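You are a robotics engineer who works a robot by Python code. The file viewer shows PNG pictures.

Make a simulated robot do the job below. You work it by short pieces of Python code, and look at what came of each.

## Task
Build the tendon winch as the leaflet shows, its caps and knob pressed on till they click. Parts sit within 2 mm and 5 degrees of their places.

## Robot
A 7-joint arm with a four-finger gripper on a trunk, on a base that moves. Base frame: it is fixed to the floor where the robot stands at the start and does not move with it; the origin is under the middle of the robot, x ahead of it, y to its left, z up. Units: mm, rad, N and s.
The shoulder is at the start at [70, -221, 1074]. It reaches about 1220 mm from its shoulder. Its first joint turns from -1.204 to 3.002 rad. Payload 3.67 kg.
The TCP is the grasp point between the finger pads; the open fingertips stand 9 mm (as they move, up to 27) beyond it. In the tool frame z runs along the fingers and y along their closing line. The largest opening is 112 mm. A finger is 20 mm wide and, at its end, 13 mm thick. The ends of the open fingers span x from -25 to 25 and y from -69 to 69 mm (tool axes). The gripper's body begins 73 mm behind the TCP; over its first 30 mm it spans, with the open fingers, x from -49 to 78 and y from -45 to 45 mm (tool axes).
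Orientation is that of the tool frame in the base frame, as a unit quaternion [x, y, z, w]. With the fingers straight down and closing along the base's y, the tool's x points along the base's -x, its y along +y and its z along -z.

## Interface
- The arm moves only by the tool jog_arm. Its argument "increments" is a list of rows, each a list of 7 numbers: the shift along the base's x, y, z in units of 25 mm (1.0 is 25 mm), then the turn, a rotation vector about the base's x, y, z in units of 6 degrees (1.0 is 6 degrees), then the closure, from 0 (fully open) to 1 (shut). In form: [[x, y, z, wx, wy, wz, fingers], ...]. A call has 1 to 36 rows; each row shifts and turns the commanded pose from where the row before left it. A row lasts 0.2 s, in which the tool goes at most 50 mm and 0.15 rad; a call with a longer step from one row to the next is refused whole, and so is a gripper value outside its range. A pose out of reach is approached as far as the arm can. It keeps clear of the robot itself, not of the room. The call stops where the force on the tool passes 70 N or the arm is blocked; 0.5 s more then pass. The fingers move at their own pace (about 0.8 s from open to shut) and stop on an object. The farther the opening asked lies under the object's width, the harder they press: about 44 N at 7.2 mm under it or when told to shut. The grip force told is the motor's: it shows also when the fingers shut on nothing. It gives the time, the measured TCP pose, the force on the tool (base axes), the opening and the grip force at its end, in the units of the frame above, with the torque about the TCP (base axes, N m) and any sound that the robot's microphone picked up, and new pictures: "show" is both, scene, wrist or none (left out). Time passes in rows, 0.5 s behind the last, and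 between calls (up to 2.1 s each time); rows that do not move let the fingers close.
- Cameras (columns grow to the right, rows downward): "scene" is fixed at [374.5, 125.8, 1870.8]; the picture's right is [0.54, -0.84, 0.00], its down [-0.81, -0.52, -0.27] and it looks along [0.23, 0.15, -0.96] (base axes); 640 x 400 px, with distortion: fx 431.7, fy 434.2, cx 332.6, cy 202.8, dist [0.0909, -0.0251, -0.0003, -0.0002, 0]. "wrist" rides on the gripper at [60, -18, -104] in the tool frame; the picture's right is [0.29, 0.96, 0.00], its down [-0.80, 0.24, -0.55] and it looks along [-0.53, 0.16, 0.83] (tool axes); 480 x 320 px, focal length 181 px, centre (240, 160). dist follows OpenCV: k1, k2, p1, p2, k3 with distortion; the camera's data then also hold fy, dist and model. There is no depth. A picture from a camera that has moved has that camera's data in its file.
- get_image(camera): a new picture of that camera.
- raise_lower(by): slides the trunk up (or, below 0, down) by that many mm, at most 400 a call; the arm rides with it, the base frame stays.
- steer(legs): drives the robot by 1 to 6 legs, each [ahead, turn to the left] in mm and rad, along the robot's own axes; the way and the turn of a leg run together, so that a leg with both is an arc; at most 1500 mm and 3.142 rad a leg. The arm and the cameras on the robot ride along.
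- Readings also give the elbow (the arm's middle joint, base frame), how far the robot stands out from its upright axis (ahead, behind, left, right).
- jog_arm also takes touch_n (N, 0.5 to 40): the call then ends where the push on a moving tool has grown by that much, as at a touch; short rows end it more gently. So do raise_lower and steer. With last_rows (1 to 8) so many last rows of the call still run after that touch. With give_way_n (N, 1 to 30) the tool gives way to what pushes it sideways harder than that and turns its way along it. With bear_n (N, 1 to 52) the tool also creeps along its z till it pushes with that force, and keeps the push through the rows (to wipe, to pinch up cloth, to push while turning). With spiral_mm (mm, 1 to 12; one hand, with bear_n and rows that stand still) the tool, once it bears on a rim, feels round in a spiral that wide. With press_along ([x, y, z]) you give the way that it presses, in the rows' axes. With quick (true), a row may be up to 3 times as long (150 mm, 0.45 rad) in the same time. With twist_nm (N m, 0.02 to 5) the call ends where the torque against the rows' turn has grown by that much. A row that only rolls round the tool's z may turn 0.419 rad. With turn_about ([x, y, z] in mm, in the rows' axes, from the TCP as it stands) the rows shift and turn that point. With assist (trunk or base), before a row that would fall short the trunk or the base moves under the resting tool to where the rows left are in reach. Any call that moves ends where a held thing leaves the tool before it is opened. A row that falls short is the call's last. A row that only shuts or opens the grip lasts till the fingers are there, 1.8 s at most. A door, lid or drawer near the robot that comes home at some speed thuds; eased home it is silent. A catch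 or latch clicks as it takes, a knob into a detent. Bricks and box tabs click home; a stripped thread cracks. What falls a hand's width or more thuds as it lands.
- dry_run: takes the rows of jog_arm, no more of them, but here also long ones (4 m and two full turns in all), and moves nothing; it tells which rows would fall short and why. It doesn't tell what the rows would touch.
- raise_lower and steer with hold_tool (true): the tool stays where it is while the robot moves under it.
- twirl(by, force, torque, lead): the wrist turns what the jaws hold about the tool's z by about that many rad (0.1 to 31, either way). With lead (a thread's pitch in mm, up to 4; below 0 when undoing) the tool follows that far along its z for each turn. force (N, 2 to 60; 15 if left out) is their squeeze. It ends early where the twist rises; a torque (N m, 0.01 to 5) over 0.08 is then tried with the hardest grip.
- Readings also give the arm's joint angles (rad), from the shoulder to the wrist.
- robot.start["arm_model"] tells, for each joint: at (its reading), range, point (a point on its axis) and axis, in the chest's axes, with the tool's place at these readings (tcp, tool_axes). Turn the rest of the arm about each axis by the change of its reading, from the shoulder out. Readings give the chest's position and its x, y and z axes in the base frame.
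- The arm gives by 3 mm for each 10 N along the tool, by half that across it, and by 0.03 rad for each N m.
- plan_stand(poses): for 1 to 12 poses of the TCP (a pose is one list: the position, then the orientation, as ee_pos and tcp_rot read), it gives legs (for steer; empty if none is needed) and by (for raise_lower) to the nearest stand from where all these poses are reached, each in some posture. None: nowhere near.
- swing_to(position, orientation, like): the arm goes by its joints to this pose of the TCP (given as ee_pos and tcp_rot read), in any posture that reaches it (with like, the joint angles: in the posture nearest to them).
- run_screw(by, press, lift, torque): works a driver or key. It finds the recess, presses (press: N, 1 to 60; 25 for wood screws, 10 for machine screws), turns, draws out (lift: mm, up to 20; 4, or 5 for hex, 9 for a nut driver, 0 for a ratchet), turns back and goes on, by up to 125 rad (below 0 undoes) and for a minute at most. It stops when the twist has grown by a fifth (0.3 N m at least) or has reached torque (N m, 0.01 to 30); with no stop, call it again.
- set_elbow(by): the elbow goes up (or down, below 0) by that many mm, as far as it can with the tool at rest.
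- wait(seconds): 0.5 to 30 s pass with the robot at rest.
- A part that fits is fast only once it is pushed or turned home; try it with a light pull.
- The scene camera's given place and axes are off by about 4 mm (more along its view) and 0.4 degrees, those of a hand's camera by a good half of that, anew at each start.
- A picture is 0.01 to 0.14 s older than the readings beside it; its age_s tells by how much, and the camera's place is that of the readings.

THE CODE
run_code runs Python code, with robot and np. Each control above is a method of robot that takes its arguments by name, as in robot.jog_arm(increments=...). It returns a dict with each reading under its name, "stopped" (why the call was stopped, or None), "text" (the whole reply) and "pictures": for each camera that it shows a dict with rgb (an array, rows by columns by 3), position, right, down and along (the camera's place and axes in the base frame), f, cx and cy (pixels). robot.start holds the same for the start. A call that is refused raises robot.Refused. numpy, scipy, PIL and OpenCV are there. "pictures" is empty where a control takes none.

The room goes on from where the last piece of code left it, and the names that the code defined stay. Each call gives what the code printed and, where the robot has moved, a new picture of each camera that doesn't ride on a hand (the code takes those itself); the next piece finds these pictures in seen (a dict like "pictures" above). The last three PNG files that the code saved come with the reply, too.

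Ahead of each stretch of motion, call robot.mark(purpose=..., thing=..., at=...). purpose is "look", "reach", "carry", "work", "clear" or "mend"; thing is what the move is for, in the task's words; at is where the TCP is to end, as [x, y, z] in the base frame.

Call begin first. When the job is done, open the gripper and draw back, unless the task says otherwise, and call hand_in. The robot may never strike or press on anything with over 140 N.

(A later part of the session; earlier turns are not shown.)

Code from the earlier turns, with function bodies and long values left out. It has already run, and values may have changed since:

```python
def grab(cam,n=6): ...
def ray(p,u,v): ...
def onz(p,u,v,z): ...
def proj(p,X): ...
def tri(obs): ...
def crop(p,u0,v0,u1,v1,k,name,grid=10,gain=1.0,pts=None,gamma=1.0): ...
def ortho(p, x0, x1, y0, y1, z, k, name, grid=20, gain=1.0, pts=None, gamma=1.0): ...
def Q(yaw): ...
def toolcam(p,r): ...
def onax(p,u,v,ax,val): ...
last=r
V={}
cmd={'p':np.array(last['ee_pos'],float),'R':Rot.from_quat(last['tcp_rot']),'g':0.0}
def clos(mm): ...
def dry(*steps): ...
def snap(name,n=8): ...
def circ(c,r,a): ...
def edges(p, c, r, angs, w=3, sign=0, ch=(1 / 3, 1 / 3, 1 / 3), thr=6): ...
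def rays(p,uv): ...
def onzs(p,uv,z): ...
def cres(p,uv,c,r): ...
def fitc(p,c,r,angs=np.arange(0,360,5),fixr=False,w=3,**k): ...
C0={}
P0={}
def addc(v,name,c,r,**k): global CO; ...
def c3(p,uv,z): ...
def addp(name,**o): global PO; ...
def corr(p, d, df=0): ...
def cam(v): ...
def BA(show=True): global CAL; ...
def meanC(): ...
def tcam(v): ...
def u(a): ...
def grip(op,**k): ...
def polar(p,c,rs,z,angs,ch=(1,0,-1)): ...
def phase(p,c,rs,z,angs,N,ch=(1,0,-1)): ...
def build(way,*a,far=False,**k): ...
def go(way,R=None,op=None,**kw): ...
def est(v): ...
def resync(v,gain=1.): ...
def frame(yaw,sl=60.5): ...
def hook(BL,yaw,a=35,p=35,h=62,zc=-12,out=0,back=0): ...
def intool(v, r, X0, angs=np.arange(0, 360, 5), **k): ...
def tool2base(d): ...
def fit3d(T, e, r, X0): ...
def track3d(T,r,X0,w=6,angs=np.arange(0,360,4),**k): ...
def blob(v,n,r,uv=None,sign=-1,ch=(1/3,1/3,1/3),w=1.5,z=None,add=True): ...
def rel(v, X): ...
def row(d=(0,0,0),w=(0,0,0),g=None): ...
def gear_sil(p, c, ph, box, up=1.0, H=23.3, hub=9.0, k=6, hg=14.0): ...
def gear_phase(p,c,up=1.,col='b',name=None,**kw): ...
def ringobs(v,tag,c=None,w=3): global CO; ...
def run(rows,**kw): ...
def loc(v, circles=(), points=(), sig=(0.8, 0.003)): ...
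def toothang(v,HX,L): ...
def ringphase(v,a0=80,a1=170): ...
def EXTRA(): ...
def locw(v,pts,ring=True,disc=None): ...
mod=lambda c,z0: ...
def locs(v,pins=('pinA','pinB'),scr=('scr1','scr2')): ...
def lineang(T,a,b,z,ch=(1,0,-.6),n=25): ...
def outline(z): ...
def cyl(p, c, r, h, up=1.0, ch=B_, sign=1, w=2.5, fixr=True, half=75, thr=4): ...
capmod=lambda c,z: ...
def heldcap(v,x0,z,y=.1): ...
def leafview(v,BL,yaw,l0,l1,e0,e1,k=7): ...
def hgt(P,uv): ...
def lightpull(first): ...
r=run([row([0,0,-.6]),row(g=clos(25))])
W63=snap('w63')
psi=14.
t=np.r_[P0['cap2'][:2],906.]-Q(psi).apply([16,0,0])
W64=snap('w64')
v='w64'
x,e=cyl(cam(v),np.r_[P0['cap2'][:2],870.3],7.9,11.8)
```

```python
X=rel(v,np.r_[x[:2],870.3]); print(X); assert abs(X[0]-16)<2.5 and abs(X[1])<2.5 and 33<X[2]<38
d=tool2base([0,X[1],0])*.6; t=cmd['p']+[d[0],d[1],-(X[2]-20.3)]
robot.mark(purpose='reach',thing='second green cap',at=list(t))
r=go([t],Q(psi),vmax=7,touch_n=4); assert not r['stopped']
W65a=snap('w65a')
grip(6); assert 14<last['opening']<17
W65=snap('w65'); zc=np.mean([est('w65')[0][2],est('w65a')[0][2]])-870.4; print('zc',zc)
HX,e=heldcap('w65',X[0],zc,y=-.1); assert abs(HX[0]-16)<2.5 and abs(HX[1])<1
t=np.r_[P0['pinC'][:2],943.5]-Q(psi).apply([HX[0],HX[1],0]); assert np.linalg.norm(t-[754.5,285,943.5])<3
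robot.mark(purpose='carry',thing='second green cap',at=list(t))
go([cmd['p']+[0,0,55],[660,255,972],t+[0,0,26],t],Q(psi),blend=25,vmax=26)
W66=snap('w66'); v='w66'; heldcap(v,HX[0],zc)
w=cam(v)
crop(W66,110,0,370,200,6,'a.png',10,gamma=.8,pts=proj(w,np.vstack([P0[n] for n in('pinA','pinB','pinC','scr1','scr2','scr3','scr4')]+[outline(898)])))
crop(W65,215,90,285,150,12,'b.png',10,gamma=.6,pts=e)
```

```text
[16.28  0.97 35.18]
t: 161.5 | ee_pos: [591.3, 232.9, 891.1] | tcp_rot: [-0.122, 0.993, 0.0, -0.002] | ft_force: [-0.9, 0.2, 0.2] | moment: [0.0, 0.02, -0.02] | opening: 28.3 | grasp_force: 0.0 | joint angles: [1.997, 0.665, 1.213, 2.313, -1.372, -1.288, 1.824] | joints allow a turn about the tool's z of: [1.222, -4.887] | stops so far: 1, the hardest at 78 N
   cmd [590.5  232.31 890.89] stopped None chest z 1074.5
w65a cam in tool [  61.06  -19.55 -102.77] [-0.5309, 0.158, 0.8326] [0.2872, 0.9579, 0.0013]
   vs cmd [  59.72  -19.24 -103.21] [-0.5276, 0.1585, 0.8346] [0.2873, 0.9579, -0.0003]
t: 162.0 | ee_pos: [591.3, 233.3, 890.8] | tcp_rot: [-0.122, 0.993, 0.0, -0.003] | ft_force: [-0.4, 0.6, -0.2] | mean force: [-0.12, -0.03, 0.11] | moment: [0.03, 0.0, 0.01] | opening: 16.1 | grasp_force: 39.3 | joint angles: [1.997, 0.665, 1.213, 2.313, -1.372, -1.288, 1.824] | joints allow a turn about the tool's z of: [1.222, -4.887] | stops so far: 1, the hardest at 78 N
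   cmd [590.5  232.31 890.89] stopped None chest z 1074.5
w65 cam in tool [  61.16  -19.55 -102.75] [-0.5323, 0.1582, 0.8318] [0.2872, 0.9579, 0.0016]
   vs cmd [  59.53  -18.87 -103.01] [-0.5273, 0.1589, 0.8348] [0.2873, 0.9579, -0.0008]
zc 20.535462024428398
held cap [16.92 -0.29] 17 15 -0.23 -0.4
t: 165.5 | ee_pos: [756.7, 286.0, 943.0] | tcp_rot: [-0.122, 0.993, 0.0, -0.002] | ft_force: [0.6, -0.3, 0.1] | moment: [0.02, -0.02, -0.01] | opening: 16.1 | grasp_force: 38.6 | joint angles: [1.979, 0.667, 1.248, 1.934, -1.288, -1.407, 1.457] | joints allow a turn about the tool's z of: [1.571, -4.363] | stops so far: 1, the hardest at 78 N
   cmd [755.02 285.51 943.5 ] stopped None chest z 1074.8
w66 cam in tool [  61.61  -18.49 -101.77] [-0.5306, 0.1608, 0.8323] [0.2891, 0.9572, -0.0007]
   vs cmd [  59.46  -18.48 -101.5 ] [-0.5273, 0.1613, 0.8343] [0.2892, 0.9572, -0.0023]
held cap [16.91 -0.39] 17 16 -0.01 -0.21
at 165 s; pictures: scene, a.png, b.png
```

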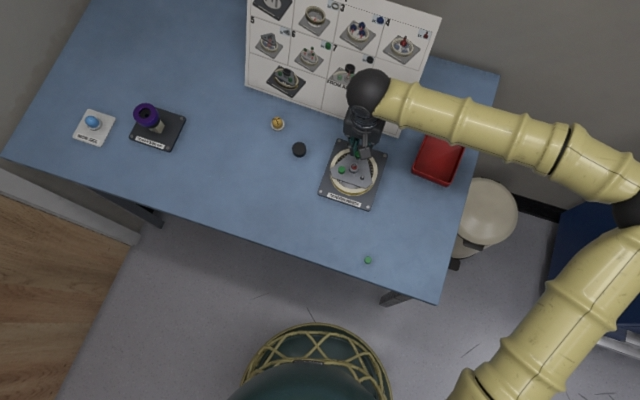

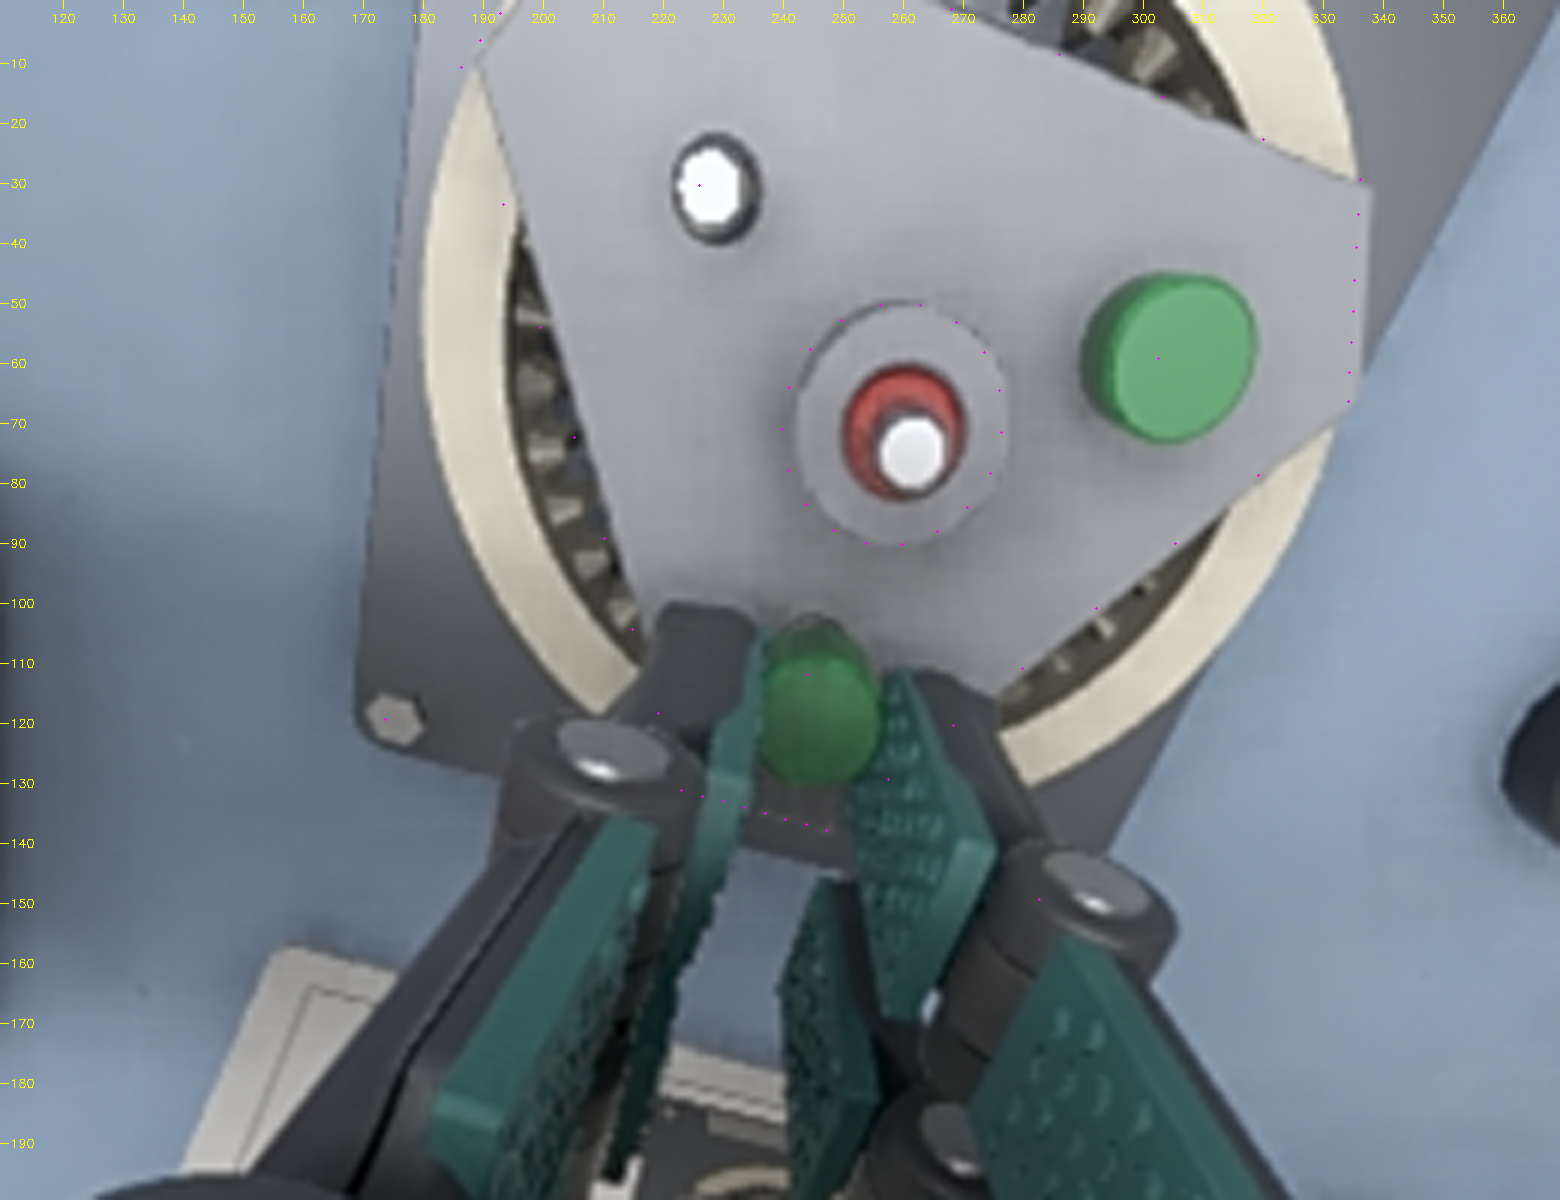

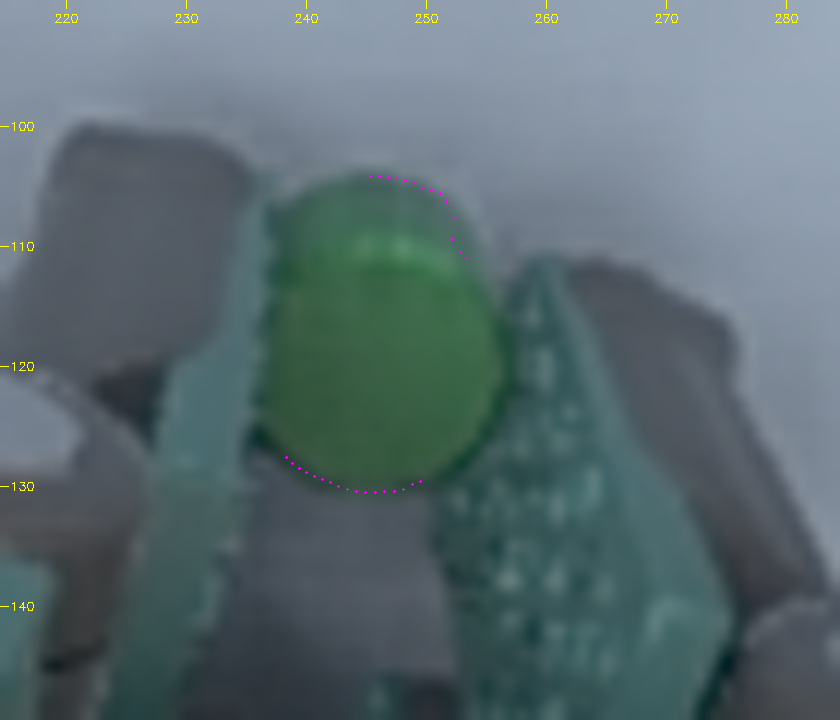

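```python
print(cmd, HX)
C,P=locw('w66',['pinA','scr4'],ring=False)
print(C,P)
print(rel('w66',P0['pinC']))
```

```text
{'p': array([755.02, 285.51, 943.5 ]), 'R': Rotation.from_matrix(array([[-0.97, -0.24, -0.  ],
                            [-0.24,  0.97, -0.  ],
                            [ 0.  , -0.  , -1.  ]])), 'g': 0.9464285714285714} [16.92 -0.29 20.54]
fit [700.62 246.12 907.82] 3.03 n 24 med 0.17
fit [791.25 233.46 868.32] 4.17 n 24 med 0.15
loc w66 [-0.76  0.04 -0.26  0.02 -0.29 -0.  ] 1.1
[] [(array([701.04, 245.12, 907.82]), array([227.87,  30.78])), (array([791.96, 232.04, 868.32]), array([175.29, 119.53]))]
[17.7   0.34 35.87]
at 165 s; pictures: none, as the robot has not moved
```

```python
v='w66'
w=cam(v)
pts=np.vstack([proj(w,outline(898)),proj(w,circ(np.r_[P0['stub'][:2],923.5],4,np.arange(0,360,30))),proj(w,circ(np.r_[P0['pinB'][:2],912.4],7.9,np.arange(0,360,20))),proj(w,circ(P0['pinA'],3,np.arange(0,360,30))),proj(w,circ(P0['pinC'],3,np.arange(0,360,30))),proj(w,circ(C0['rwo'][:3],57.3,np.arange(0,360,4))),proj(w,circ(C0['rwi'][:3],47.7,np.arange(0,360,4)))])
crop(V[v],140,0,400,220,5,'a.png',grid=20,pts=pts,gamma=.8)
crop(V[v],140,0,400,220,5,'b.png',grid=20,gamma=.8);
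```

```text
at 165 s; pictures: a.png, b.png
```

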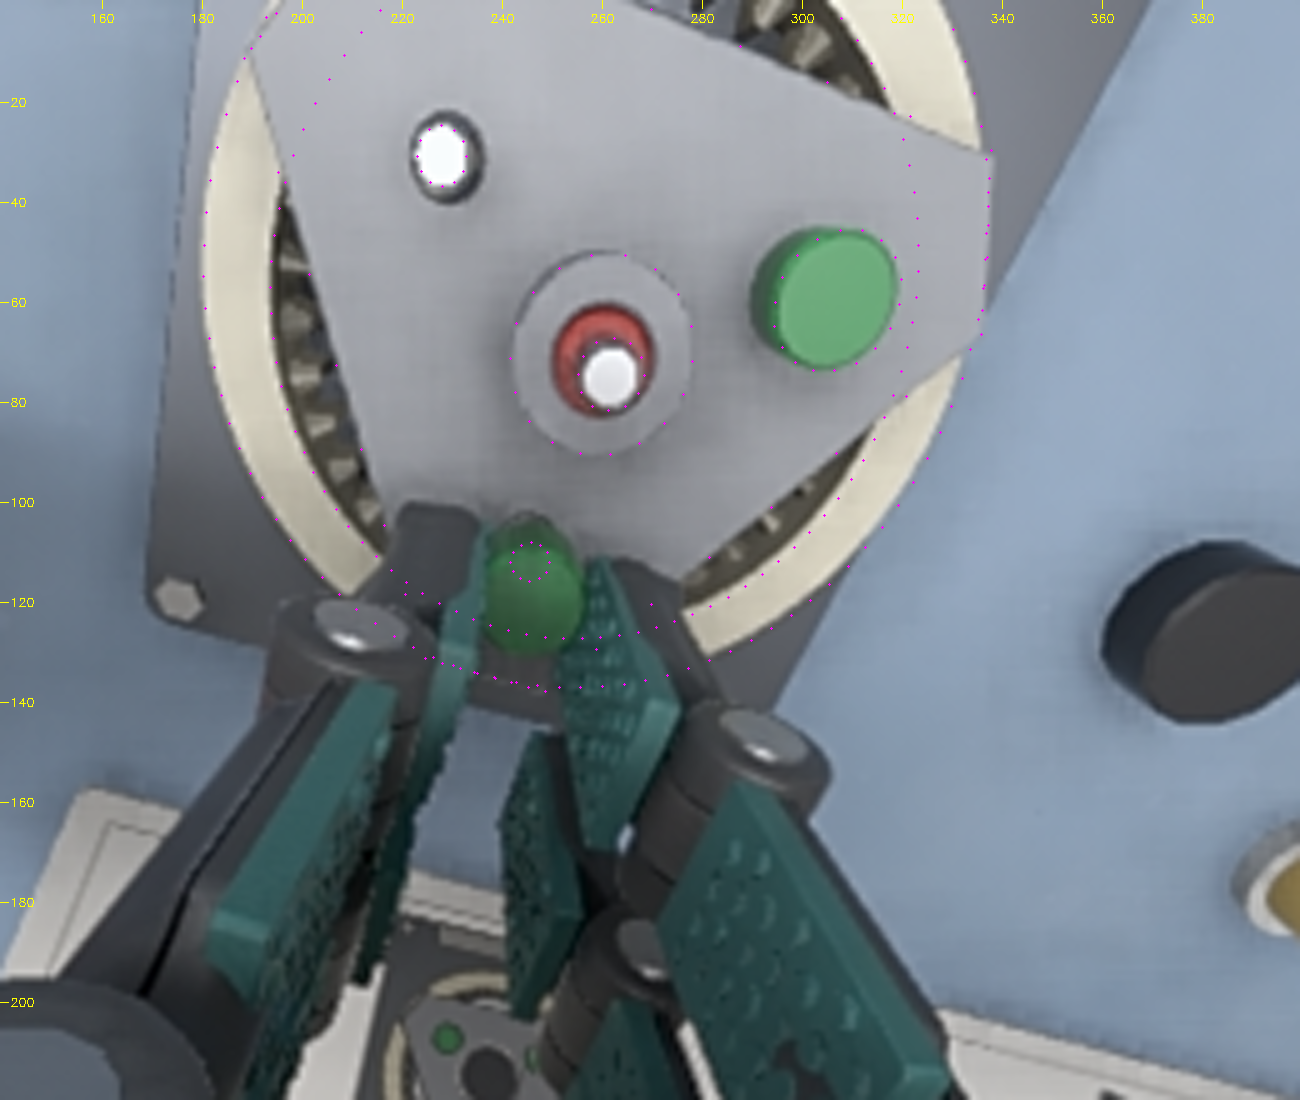

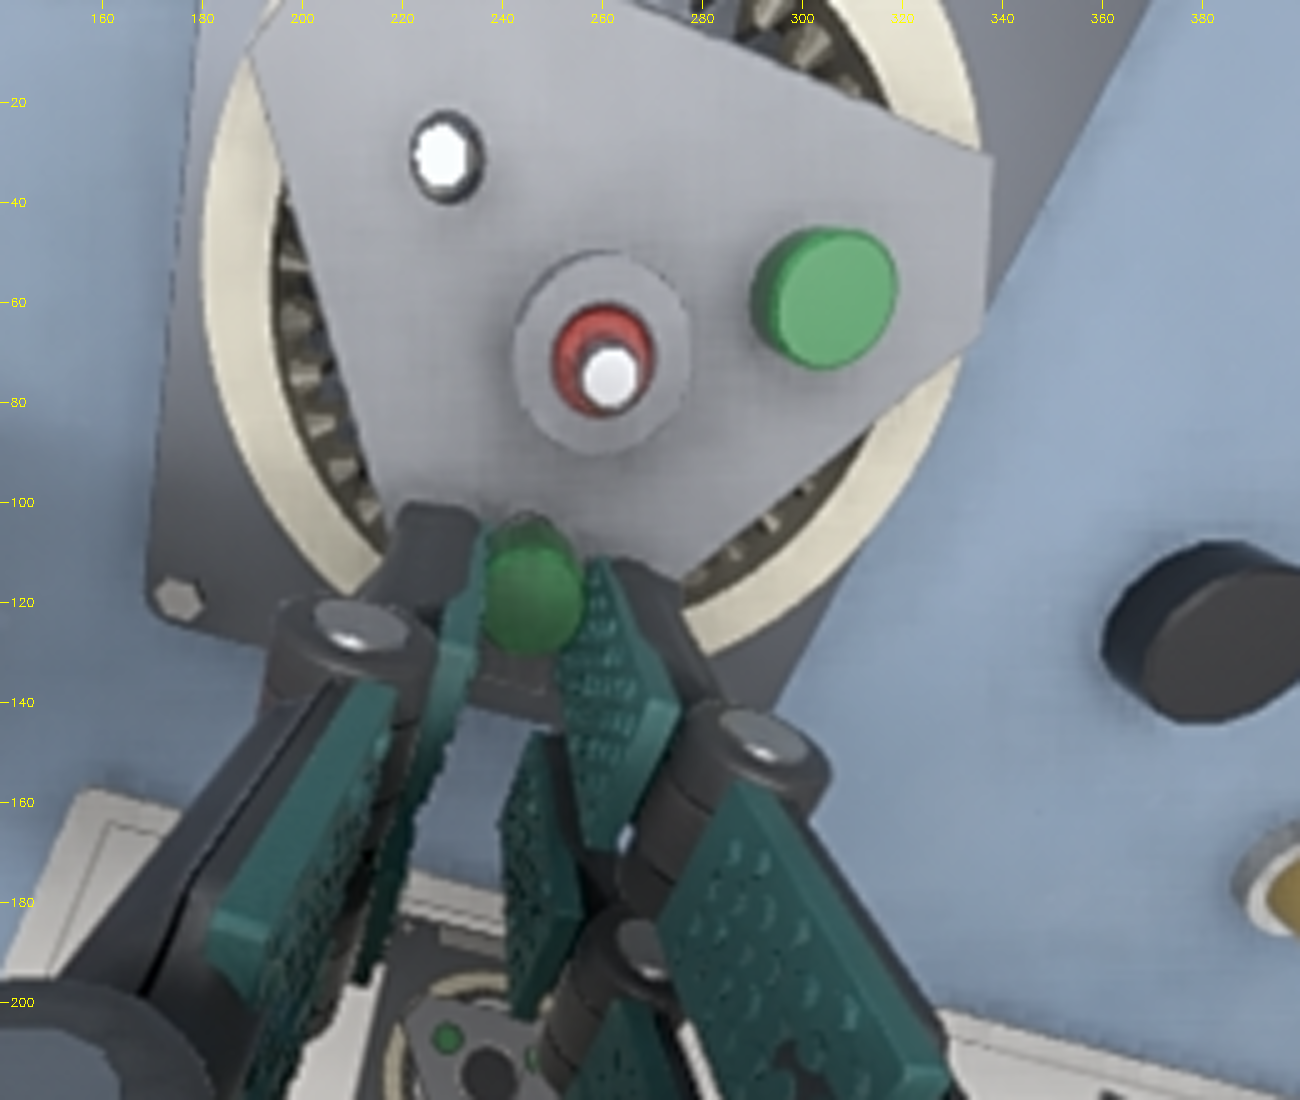

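```python
X=rel('w66',P0['pinC'])
d=tool2base([X[0]-HX[0],X[1]-HX[1],0])*.8; d[2]=0; print(d); assert np.linalg.norm(d)<2
t=cmd['p']+d; t[2]=927.0
robot.mark(purpose='work',thing='cap',at=list(map(float,t)))
r=go([cmd['p']+d+[0,0,-.8],t],vmax=2,touch_n=11,blend=.5)
print(r['text']); print(cmd)
v=snap('w67'); crop(V['w67'],140,0,400,220,5,'a.png',grid=20,gamma=.8);
```

```text
[-0.73  0.34  0.  ]
t: 168.5 | ee_pos: [754.7, 283.9, 932.8] | tcp_rot: [-0.122, 0.993, -0.001, -0.003] | ft_force: [1.1, -2.4, 1.2] | moment: [-0.04, 0.01, 0.02] | opening: 16.1 | grasp_force: 38.4 | joint angles: [1.976, 0.663, 1.23, 1.937, -1.297, -1.389, 1.459] | joints allow a turn about the tool's z of: [1.571, -4.363] | heard: snap | stops so far: 1, the hardest at 78 N | stopped in row 12: the force on the tool changed by as much as was asked; the commanded pose now lies on the row's line, as far along as the tool got
   cmd [754.29 285.86 927.  ] stopped stopped in row 12: the force on the tool changed by as much as was asked; the commanded pose now lies on the row's line, as far along as the tool got chest z 1074.7
   cmd on line [754.29 285.86 932.82]
t: 168.5
ee_pos: [754.7, 283.9, 932.8]
tcp_rot: [-0.122, 0.993, -0.001, -0.003]
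ft_force: [1.1, -2.4, 1.2]
moment: [-0.04, 0.01, 0.02]
opening: 16.1
grasp_force: 38.4
joint angles: [1.976, 0.663, 1.23, 1.937, -1.297, -1.389, 1.459]
elbow: [783.3, -187.5, 1231.9]
joints allow a turn about the tool's z of: [1.571, -4.363]
trunk travel left (down, up): [-522.0, 318.0]
robot x, y, heading: [124.0, 30.6, 0.516]
stands out: [734.0, 280.0, 300.0, 603.0]
chest position: [121.8, 31.2, 1074.7]
chest axes: [[0.8724, 0.4888, -0.0001], [-0.4888, 0.8724, 0.0005], [0.0004, -0.0004, 1.0]]
heard: snap
stops so far: 1, the hardest at 78 N
stopped in row 12: the force on the tool changed by as much as was asked; the commanded pose now lies on the row's line, as far along as the tool got
{'p': array([754.29, 285.86, 932.82]), 'R': Rotation.from_matrix(array([[-0.97, -0.24, -0.  ],
                            [-0.24,  0.97, -0.  ],
                            [ 0.  , -0.  , -1.  ]])), 'g': 0.9464285714285714}
w67 cam in tool [  59.34  -16.92 -102.21] [-0.5334, 0.1589, 0.8309] [0.2884, 0.9575, 0.002]
   vs cmd [  58.78  -18.79 -102.58] [-0.5282, 0.1579, 0.8344] [0.2885, 0.9574, 0.0014]
at 168 s; pictures: scene, a.png
```

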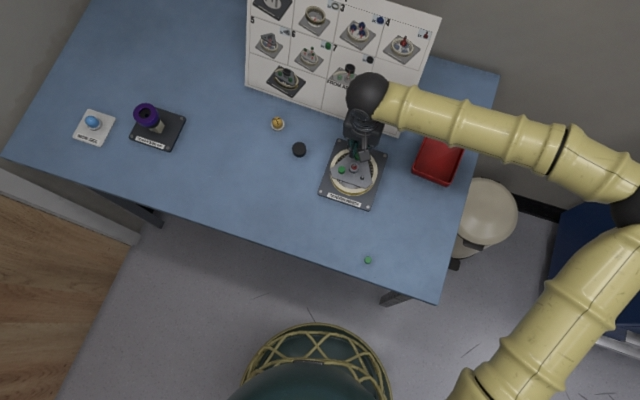

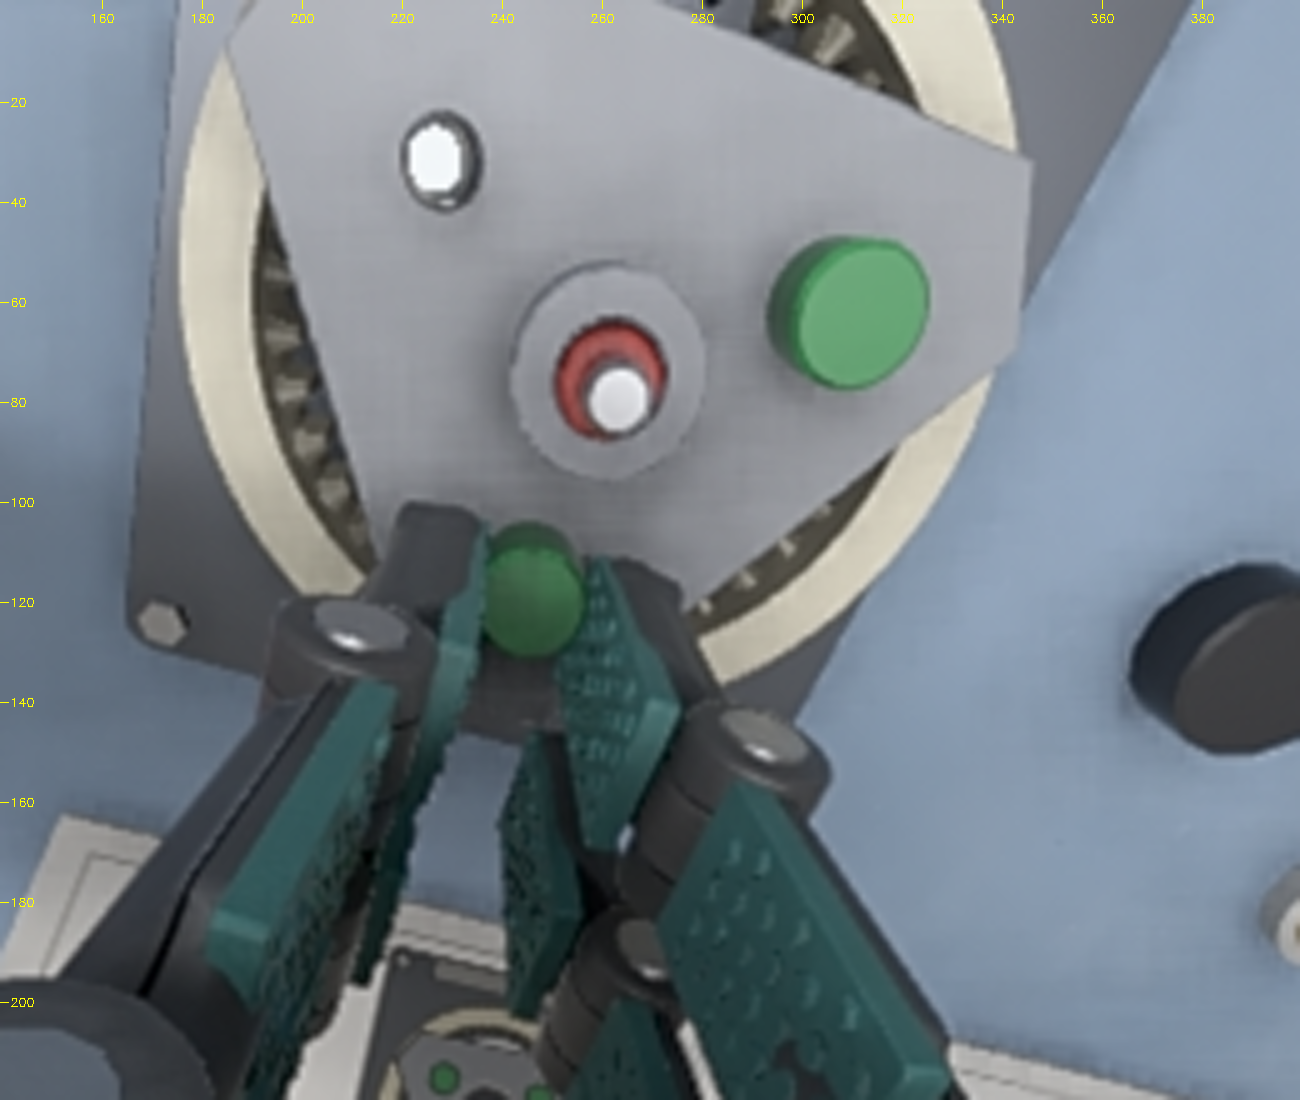

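```python
C,P=locw('w67',['pinA','scr4'],ring=False); print(rel('w67',P0['pinC']))
robot.mark(purpose='work',thing='cap',at=list(map(float,cmd['p']+[0,0,1.3])))
r=run([row([0,0,1.3/3])]*3+[row()]*3)
print(r['mean force'], cmd['p'])
```

```text
fit [701.5  245.96 907.82] 3.02 n 24 med 0.2
fit [793.08 233.04 868.32] 4.09 n 24 med 0.1
loc w67 [-0.46 -0.79  0.13  0.22 -0.08  0.07] 1.2
[17.02  0.31 25.38]
t: 169.7 | ee_pos: [754.6, 284.0, 932.8] | tcp_rot: [-0.122, 0.992, -0.001, -0.002] | ft_force: [0.0, -2.2, -3.9] | mean force: [0.48, -2.53, -4.69] | moment: [-0.02, -0.06, 0.03] | opening: 16.1 | grasp_force: 38.9 | joint angles: [1.977, 0.663, 1.23, 1.939, -1.297, -1.388, 1.461] | joints allow a turn about the tool's z of: [1.571, -4.363] | stops so far: 1, the hardest at 78 N
   cmd [754.29 285.86 934.12] stopped None chest z 1074.7
[0.48, -2.53, -4.69] [754.29 285.86 934.12]
at 170 s; pictures: scene
```

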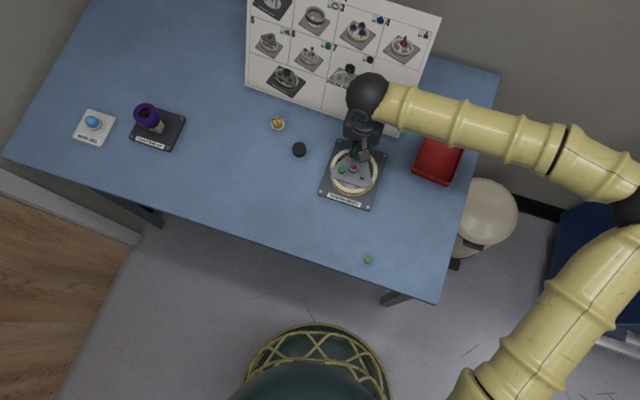

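```python
for psi in (-66,-72,-78,-84,-90,-100):
    a=np.r_[P0['cap1'][:2],906]+16*u(psi); b=np.r_[P0['pinA'][:2],933]+16*u(psi)
    dpsi=psi-14
    rows=[row([0,0,35]),row(a+[0,0,60]-cmd['p']-[0,0,35],[0,0,dpsi]),row([0,0,-76]),row([0,0,76]),row(b-a+[0,0,33-60]),row([0,0,-36])]
    print(psi,robot.dry_run(increments=rows)['text'][:400])
```

```text
-66 would fall short: row 2, 3, 4 (row 2: joint 4, 7 at its end (1 is at the shoulder); short by 3.0 mm and 0.017 rad; another posture of the arm reaches the last pose; with assist the robot looks for a place from which the rows are in reach)
-72 would fall short: row 2, 3, 4 (row 2: joint 4, 7 at its end (1 is at the shoulder); short by 5.0 mm and 0.017 rad; another posture of the arm reaches the last pose; with assist the robot looks for a place from which the rows are in reach)
-78 would fall short: row 2, 3, 4 (row 2: joint 4, 7 at its end (1 is at the shoulder); short by 7.0 mm and 0.035 rad; another posture of the arm reaches the last pose; with assist the robot looks for a place from which the rows are in reach)
-84 would fall short: row 2, 3, 4 (row 2: joint 4, 7 at its end (1 is at the shoulder); short by 8.0 mm and 0.035 rad; another posture of the arm reaches the last pose; with assist the robot looks for a place from which the rows are in reach)
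-90 would fall short: row 2, 3, 4 (row 2: joint 4, 7 at its end (1 is at the shoulder); short by 10.0 mm and 0.07 rad; another posture of the arm reaches the last pose; with assist the robot looks for a place from which the rows are in reach)
-100 would fall short: row 2, 3, 4 (row 2: joint 1, 4, 7 at its end (1 is at the shoulder); short by 12.0 mm and 0.07 rad; another posture of the arm reaches the last pose; with assist the robot looks for a place from which the rows are in reach)
at 170 s; pictures: scene
```

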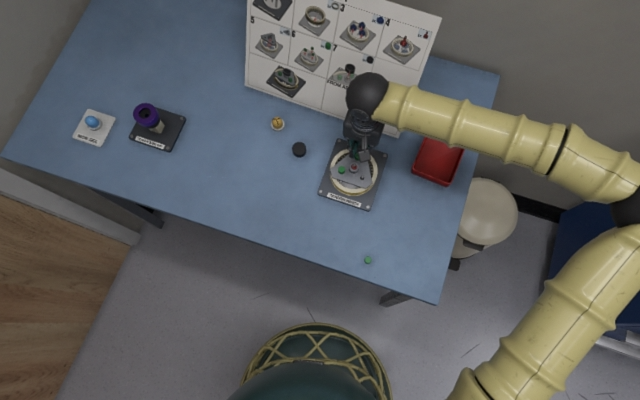

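```python
for psi,off in ((50,-16),(30,16),(14,16),(0,16),(-15,16),(-30,16),(-45,16)):
    a=np.r_[P0['cap1'][:2],906]+off*u(psi); 
    p2=-76 if off>0 else 50
    b=np.r_[P0['pinA'][:2],933]+off*u(p2)
    rows=[row([0,0,35]),row(a+[0,0,60]-cmd['p']-[0,0,35],[0,0,psi-14]),row([0,0,-76]),row([0,0,76]),row(b-a+[0,0,33-60],[0,0,p2-psi]),row([0,0,-36])]
    d=robot.dry_run(increments=rows)
    print(psi,d['text'][:400])
print(d)
print([ (j['range']) for j in robot.start['arm_model']['joints']] if 'joints' in robot.start['arm_model'] else robot.start['arm_model'])
```

```text
50 would fall short: row 2, 3, 4 (row 2: joint 4 at its end (1 is at the shoulder); short by 13.0 mm and 0.035 rad; another posture of the arm reaches the last pose; with assist the robot looks for a place from which the rows are in reach)
30 every row is in reach
14 every row is in reach
0 every row is in reach
-15 would fall short: row 3 (row 3: joint 4 at its end (1 is at the shoulder); short by 19.0 mm and 0.0 rad; another posture of the arm reaches the last pose; with assist the robot looks for a place from which the rows are in reach)
-30 would fall short: row 3, 4 (row 3: joint 4 at its end (1 is at the shoulder); short by 48.0 mm and 0.0 rad; another posture of the arm reaches the last pose; with assist the robot looks for a place from which the rows are in reach)
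-45 would fall short: row 3, 4 (row 3: joint 4 at its end (1 is at the shoulder); short by 66.0 mm and 0.0 rad; another posture of the arm reaches the last pose; with assist the robot looks for a place from which the rows are in reach)
{'stopped': None, 'text': 'would fall short: row 3, 4 (row 3: joint 4 at its end (1 is at the shoulder); short by 66.0 mm and 0.0 rad; another posture of the arm reaches the last pose; with assist the robot looks for a place from which the rows are in reach)', 'would fall short': 'row 3, 4 (row 3: joint 4 at its end (1 is at the shoulder); short by 66.0 mm and 0.0 rad; another posture of the arm reaches the last pose; with assist the robot looks for a place from which the rows are in reach)', 'pictures': {}}
{'at': [2.92046, -0.02583, 0.29793, 1.74062, -0.04363, -1.18229, 0.31294], 'range': [[-1.15192, 2.96706], [-0.40143, 2.56563], [-2.56563, 2.56563], [0.03491, 2.51327], [-2.86234, 2.86234], [-2.00713, 2.00713], [-3.00197, 3.00197]], 'point': [[69.9, -135.9, 0.1], [69.9, -221.3, 0.1], [104.0, -217.2, 152.3], [217.8, -197.0, 499.4], [366.7, -150.5, 475.0], [654.2, -57.6, 351.4], [654.2, -57.6, 296.4]], 'axis': [[0.0, -1.0, 0.0002], [0.9757, 0.0, -0.2192], [0.2191, 0.026, 0.9754], [-0.2918, 0.9556, 0.0401], [0.8806, 0.2848, -0.3787], [0.3078, -0.9514, 0.0002], [0.0002, -0.0001, -1.0]], 'slides': [False, False, False, False, False, False, False], 'tcp': [654.2, -57.6, 129.9], 'tool_axes': [[-1.0, 0.0001, -0.0002], [0.0001, 1.0, -0.0001], [0.0002, -0.0001, -1.0]]}
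at 170 s; pictures: scene
```

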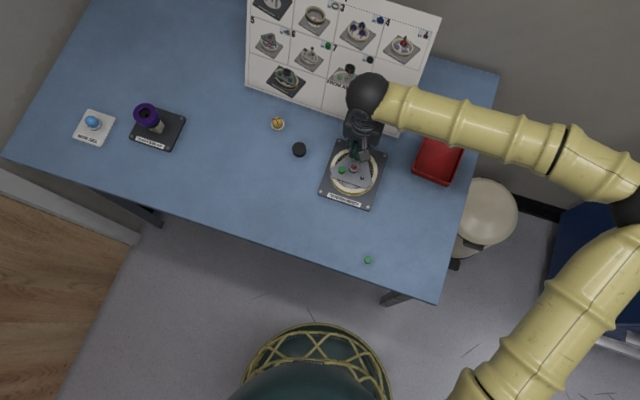

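```python
p=cmd['p'].copy()
robot.mark(purpose='clear',thing='cap',at=list(map(float,p+[0,0,34])))
run([row([0,0,-.9]),row(g=clos(25))])
a=np.r_[P0['cap1'][:2],906]+16*u(14)
print(a); assert np.linalg.norm(a-[563,137,906])<3
robot.mark(purpose='reach',thing='cap',at=list(map(float,a)))
r=go([[p[0],p[1],975],[a[0]+25,a[1]+20,970],a],Q(14),28,blend=20,gspan=(.4,.8))
snap('w68'); crop(V['w68'],140,0,400,220,5,'a.png',grid=20,gamma=.8,pts=proj(cam('w68'),circ(P0['cap1'],7.9,np.arange(0,360,20))));
```

```text
t: 170.4 | ee_pos: [755.0, 287.4, 932.5] | tcp_rot: [-0.122, 0.992, -0.001, -0.002] | ft_force: [-0.3, 0.4, 0.1] | moment: [-0.03, 0.03, 0.0] | opening: 25.4 | grasp_force: 0.0 | joint angles: [1.977, 0.661, 1.23, 1.937, -1.297, -1.388, 1.461] | joints allow a turn about the tool's z of: [1.571, -4.363] | stops so far: 1, the hardest at 78 N
   cmd [754.29 285.86 933.22] stopped None chest z 1074.8
[562.93 136.76 906.  ]
t: 173.6 | ee_pos: [563.4, 136.8, 906.0] | tcp_rot: [-0.122, 0.992, -0.001, -0.003] | ft_force: [0.2, 0.2, 0.3] | moment: [0.02, -0.03, 0.01] | opening: 28.2 | grasp_force: 0.0 | joint angles: [2.054, 0.852, 1.21, 2.505, -1.365, -1.332, 1.834] | joints allow a turn about the tool's z of: [1.222, -4.887] | stops so far: 1, the hardest at 78 N
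   cmd [562.93 136.76 906.  ] stopped None chest z 1075.1
w68 cam in tool [  60.46  -17.24 -101.91] [-0.5318, 0.159, 0.8318] [0.2876, 0.9577, 0.0007]
   vs cmd [  59.36  -17.21 -102.3 ] [-0.5266, 0.1582, 0.8353] [0.288, 0.9576, 0.0001]
at 174 s; pictures: scene, a.png
```

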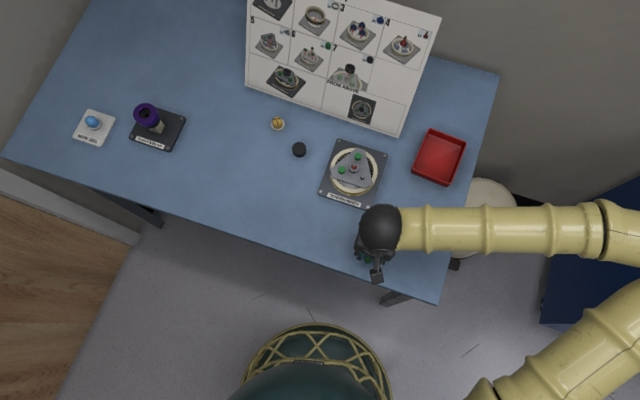

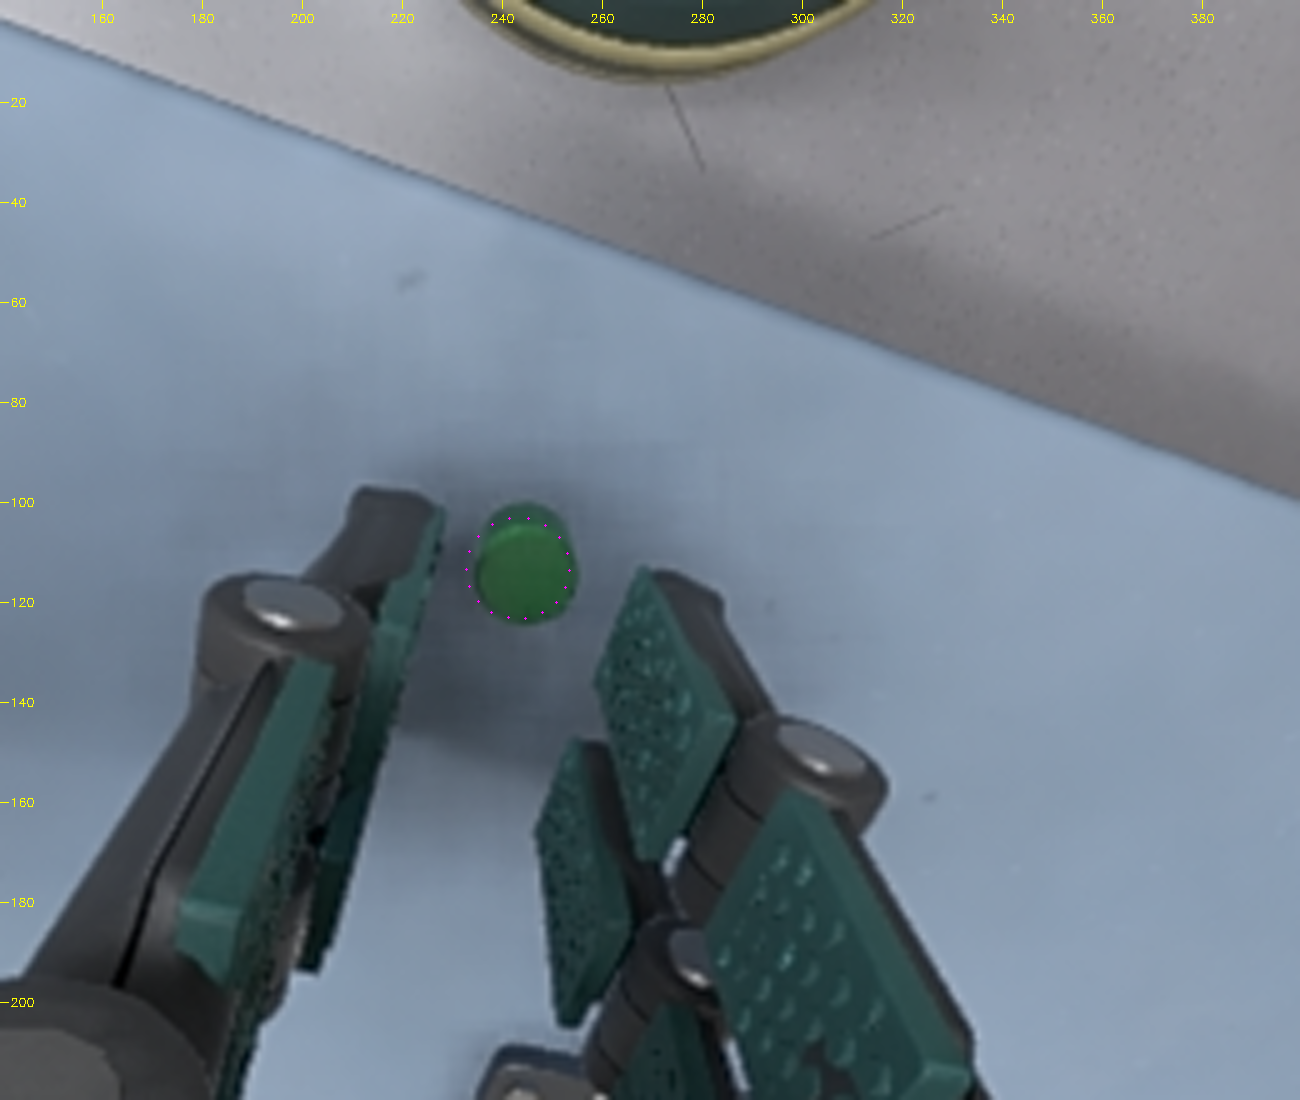

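```python
v='w68'
x,e=cyl(cam(v),[P0['cap1'][0]+.7,P0['cap1'][1]+1.2,870.3],7.9,11.8)
X=rel(v,[x[0],x[1],870.3]); print(X)
d=tool2base([X[0]-16,X[1]-0,X[2]-20.3]); t=cmd['p']+d; print(d,t)
print(robot.dry_run(increments=build([cmd['p']+[d[0],d[1],-4],t],vmax=6,blend=2))['text'])
crop(V[v],215,85,275,140,14,'a.png',grid=10,gamma=.8,pts=e);
```

```text
cyl [547.97 134.77  12.62   7.9 ] 26 26 0.1
[15.52  0.41 34.98]
[  0.37   0.51 -14.68] [563.3  137.27 891.32]
every row is in reach
at 174 s; pictures: scene, a.png
```

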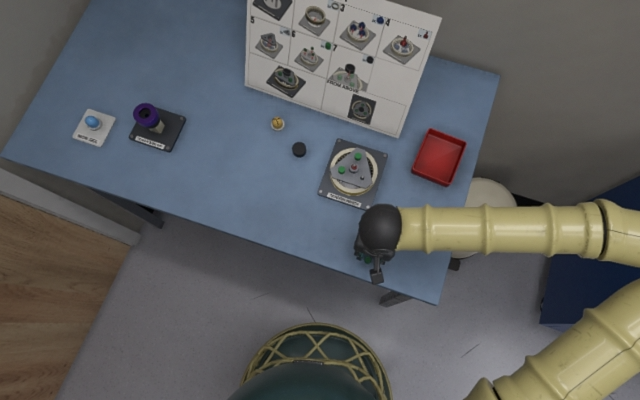

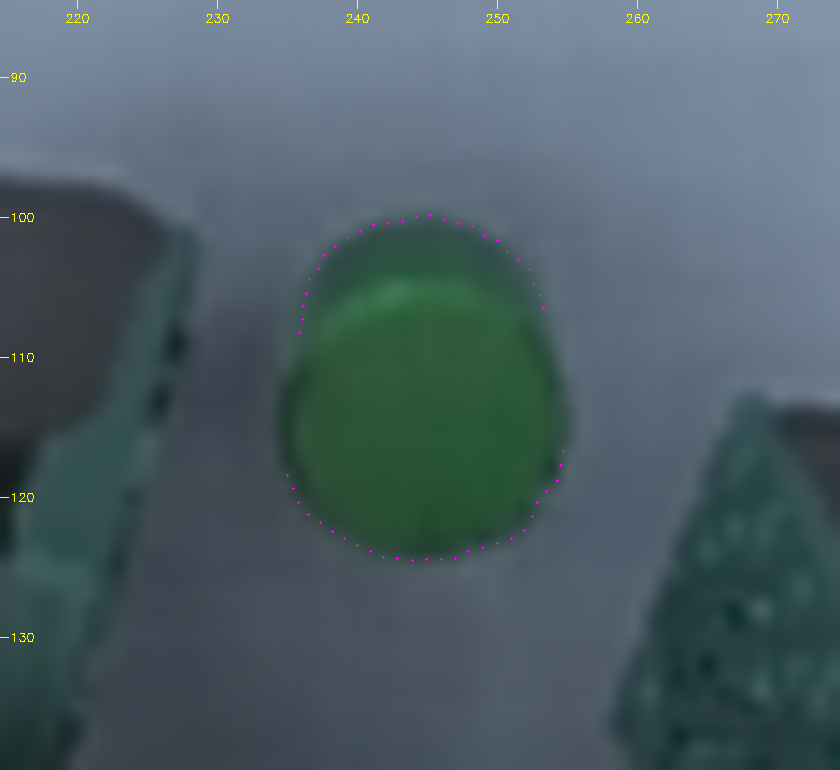

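```python
assert np.linalg.norm(t-[563.3,137.3,891.3])<1
robot.mark(purpose='reach',thing='cap',at=list(map(float,t)))
r=go([cmd['p']+[d[0],d[1],-4],t],vmax=6,blend=2,touch_n=4)
assert not r['stopped']
r=grip(6)
snap('w69'); v='w69'
X=rel(v,[x[0],x[1],870.3]); print(X)
HX,e=heldcap(v,X[0],X[2])
crop(V[v],215,85,275,140,14,'a.png',grid=10,gamma=.8,pts=e);
```

```text
t: 174.9 | ee_pos: [563.7, 137.2, 890.4] | tcp_rot: [-0.123, 0.992, -0.001, -0.003] | ft_force: [0.2, -0.1, 0.6] | moment: [0.02, 0.04, -0.03] | opening: 28.2 | grasp_force: 0.0 | joint angles: [2.039, 0.848, 1.183, 2.506, -1.401, -1.314, 1.841] | joints allow a turn about the tool's z of: [1.222, -4.887] | stops so far: 1, the hardest at 78 N
   cmd [563.3  137.27 891.32] stopped None chest z 1075.1
t: 175.7 | ee_pos: [564.0, 136.7, 890.4] | tcp_rot: [-0.123, 0.992, -0.001, -0.003] | ft_force: [0.3, -0.2, 0.9] | mean force: [-0.24, -0.24, -0.2] | moment: [-0.01, 0.0, -0.02] | opening: 15.9 | grasp_force: 38.5 | joint angles: [2.039, 0.85, 1.183, 2.508, -1.401, -1.314, 1.84] | joints allow a turn about the tool's z of: [1.222, -4.887] | stops so far: 1, the hardest at 78 N
   cmd [563.3  137.27 891.32] stopped None chest z 1075.1
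w69 cam in tool [  58.95  -19.16 -102.81] [-0.5308, 0.1586, 0.8324] [0.2871, 0.9579, 0.0006]
   vs cmd [  57.73  -19.89 -102.28] [-0.5252, 0.1589, 0.8359] [0.2894, 0.9573, -0.0]
[17.49  2.62 20.23]
held cap [16.63 -0.18] 17 11 -0.15 -0.29
at 176 s; pictures: scene, a.png
```

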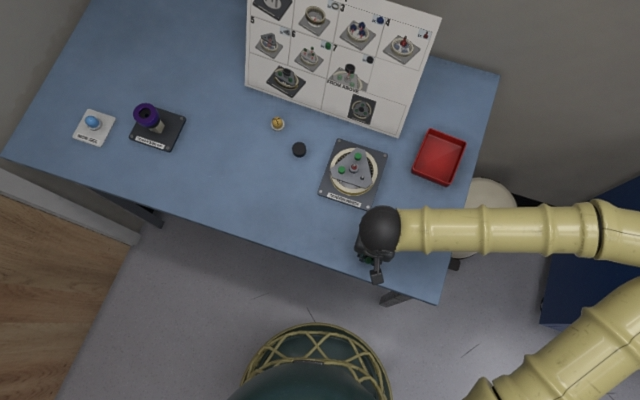

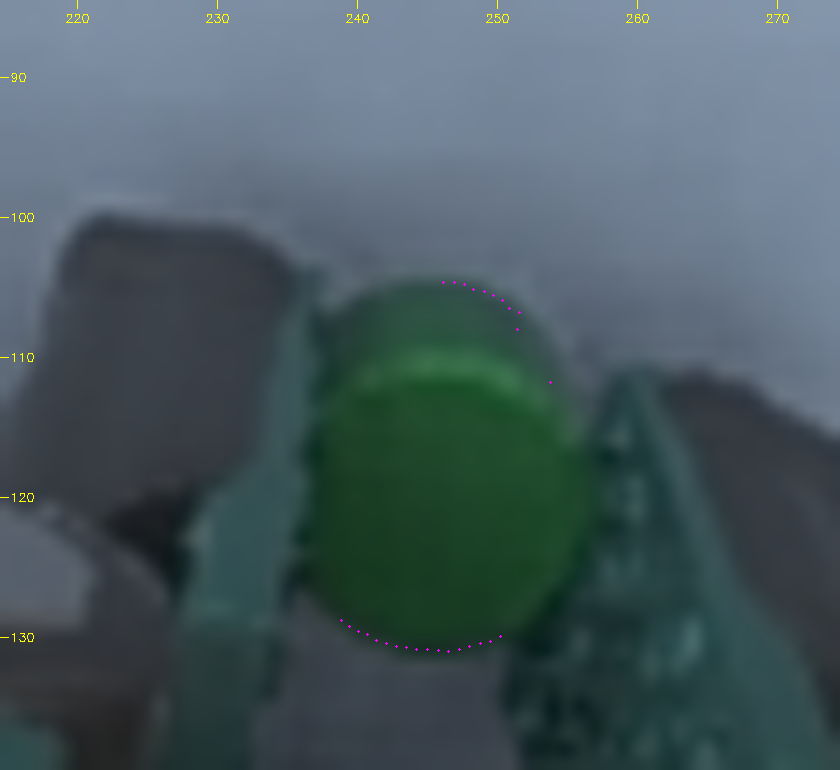

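```python
psi=-74
Rr=Q(psi)
b=np.r_[P0['pinA'][:2],944.0]-Rr.apply([HX[0],HX[1],0]); print(b); assert np.linalg.norm(b-[705.6,229.1,944])<2
robot.mark(purpose='carry',thing='cap',at=list(map(float,b)))
p=cmd['p'].copy()
r=go([p+[2,2,35],[640,190,962],[b[0],b[1],964],b],Rr,blend=22,wmax=.14,rspan=(.1,.9))
snap('w70'); v='w70'
def model(w):
    return np.vstack([proj(w,outline(898)),proj(w,circ(np.r_[P0['stub'][:2],923.5],4,np.arange(0,360,30)))]+[proj(w,circ(np.r_[P0[k][:2],912.4],7.9,np.arange(0,360,20))) for k in('pinB','pinC')]+[proj(w,circ(P0['pinA'],3,np.arange(0,360,30))),proj(w,circ(C0['rwo'][:3],57.3,np.arange(0,360,4))),proj(w,circ(C0['rwi'][:3],47.7,np.arange(0,360,4)))]+[proj(w,P0['scr%d'%i]) for i in (1,2,3,4)])
crop(V[v],140,0,400,220,5,'a.png',grid=20,pts=model(cam(v)),gamma=.8);
```

```text
[705.79 229.19 944.  ]
t: 180.2 | ee_pos: [705.6, 228.4, 943.0] | tcp_rot: [0.603, 0.798, 0.001, -0.003] | ft_force: [-0.1, -0.4, 0.9] | moment: [-0.01, 0.01, 0.02] | opening: 15.9 | grasp_force: 38.4 | joint angles: [2.241, 0.682, 0.97, 2.117, -1.185, -1.208, 3.009] | joints allow a turn about the tool's z of: [0.0, -6.109] | stops so far: 1, the hardest at 78 N
   cmd [705.79 229.19 944.  ] stopped None chest z 1074.5
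w70 cam in tool [  60.85  -17.93 -102.7 ] [-0.53, 0.161, 0.8325] [0.29, 0.9571, -0.0005]
   vs cmd [  59.57  -17.97 -102.1 ] [-0.5255, 0.1579, 0.836] [0.2874, 0.9578, -0.0003]
at 180 s; pictures: scene, a.png
```

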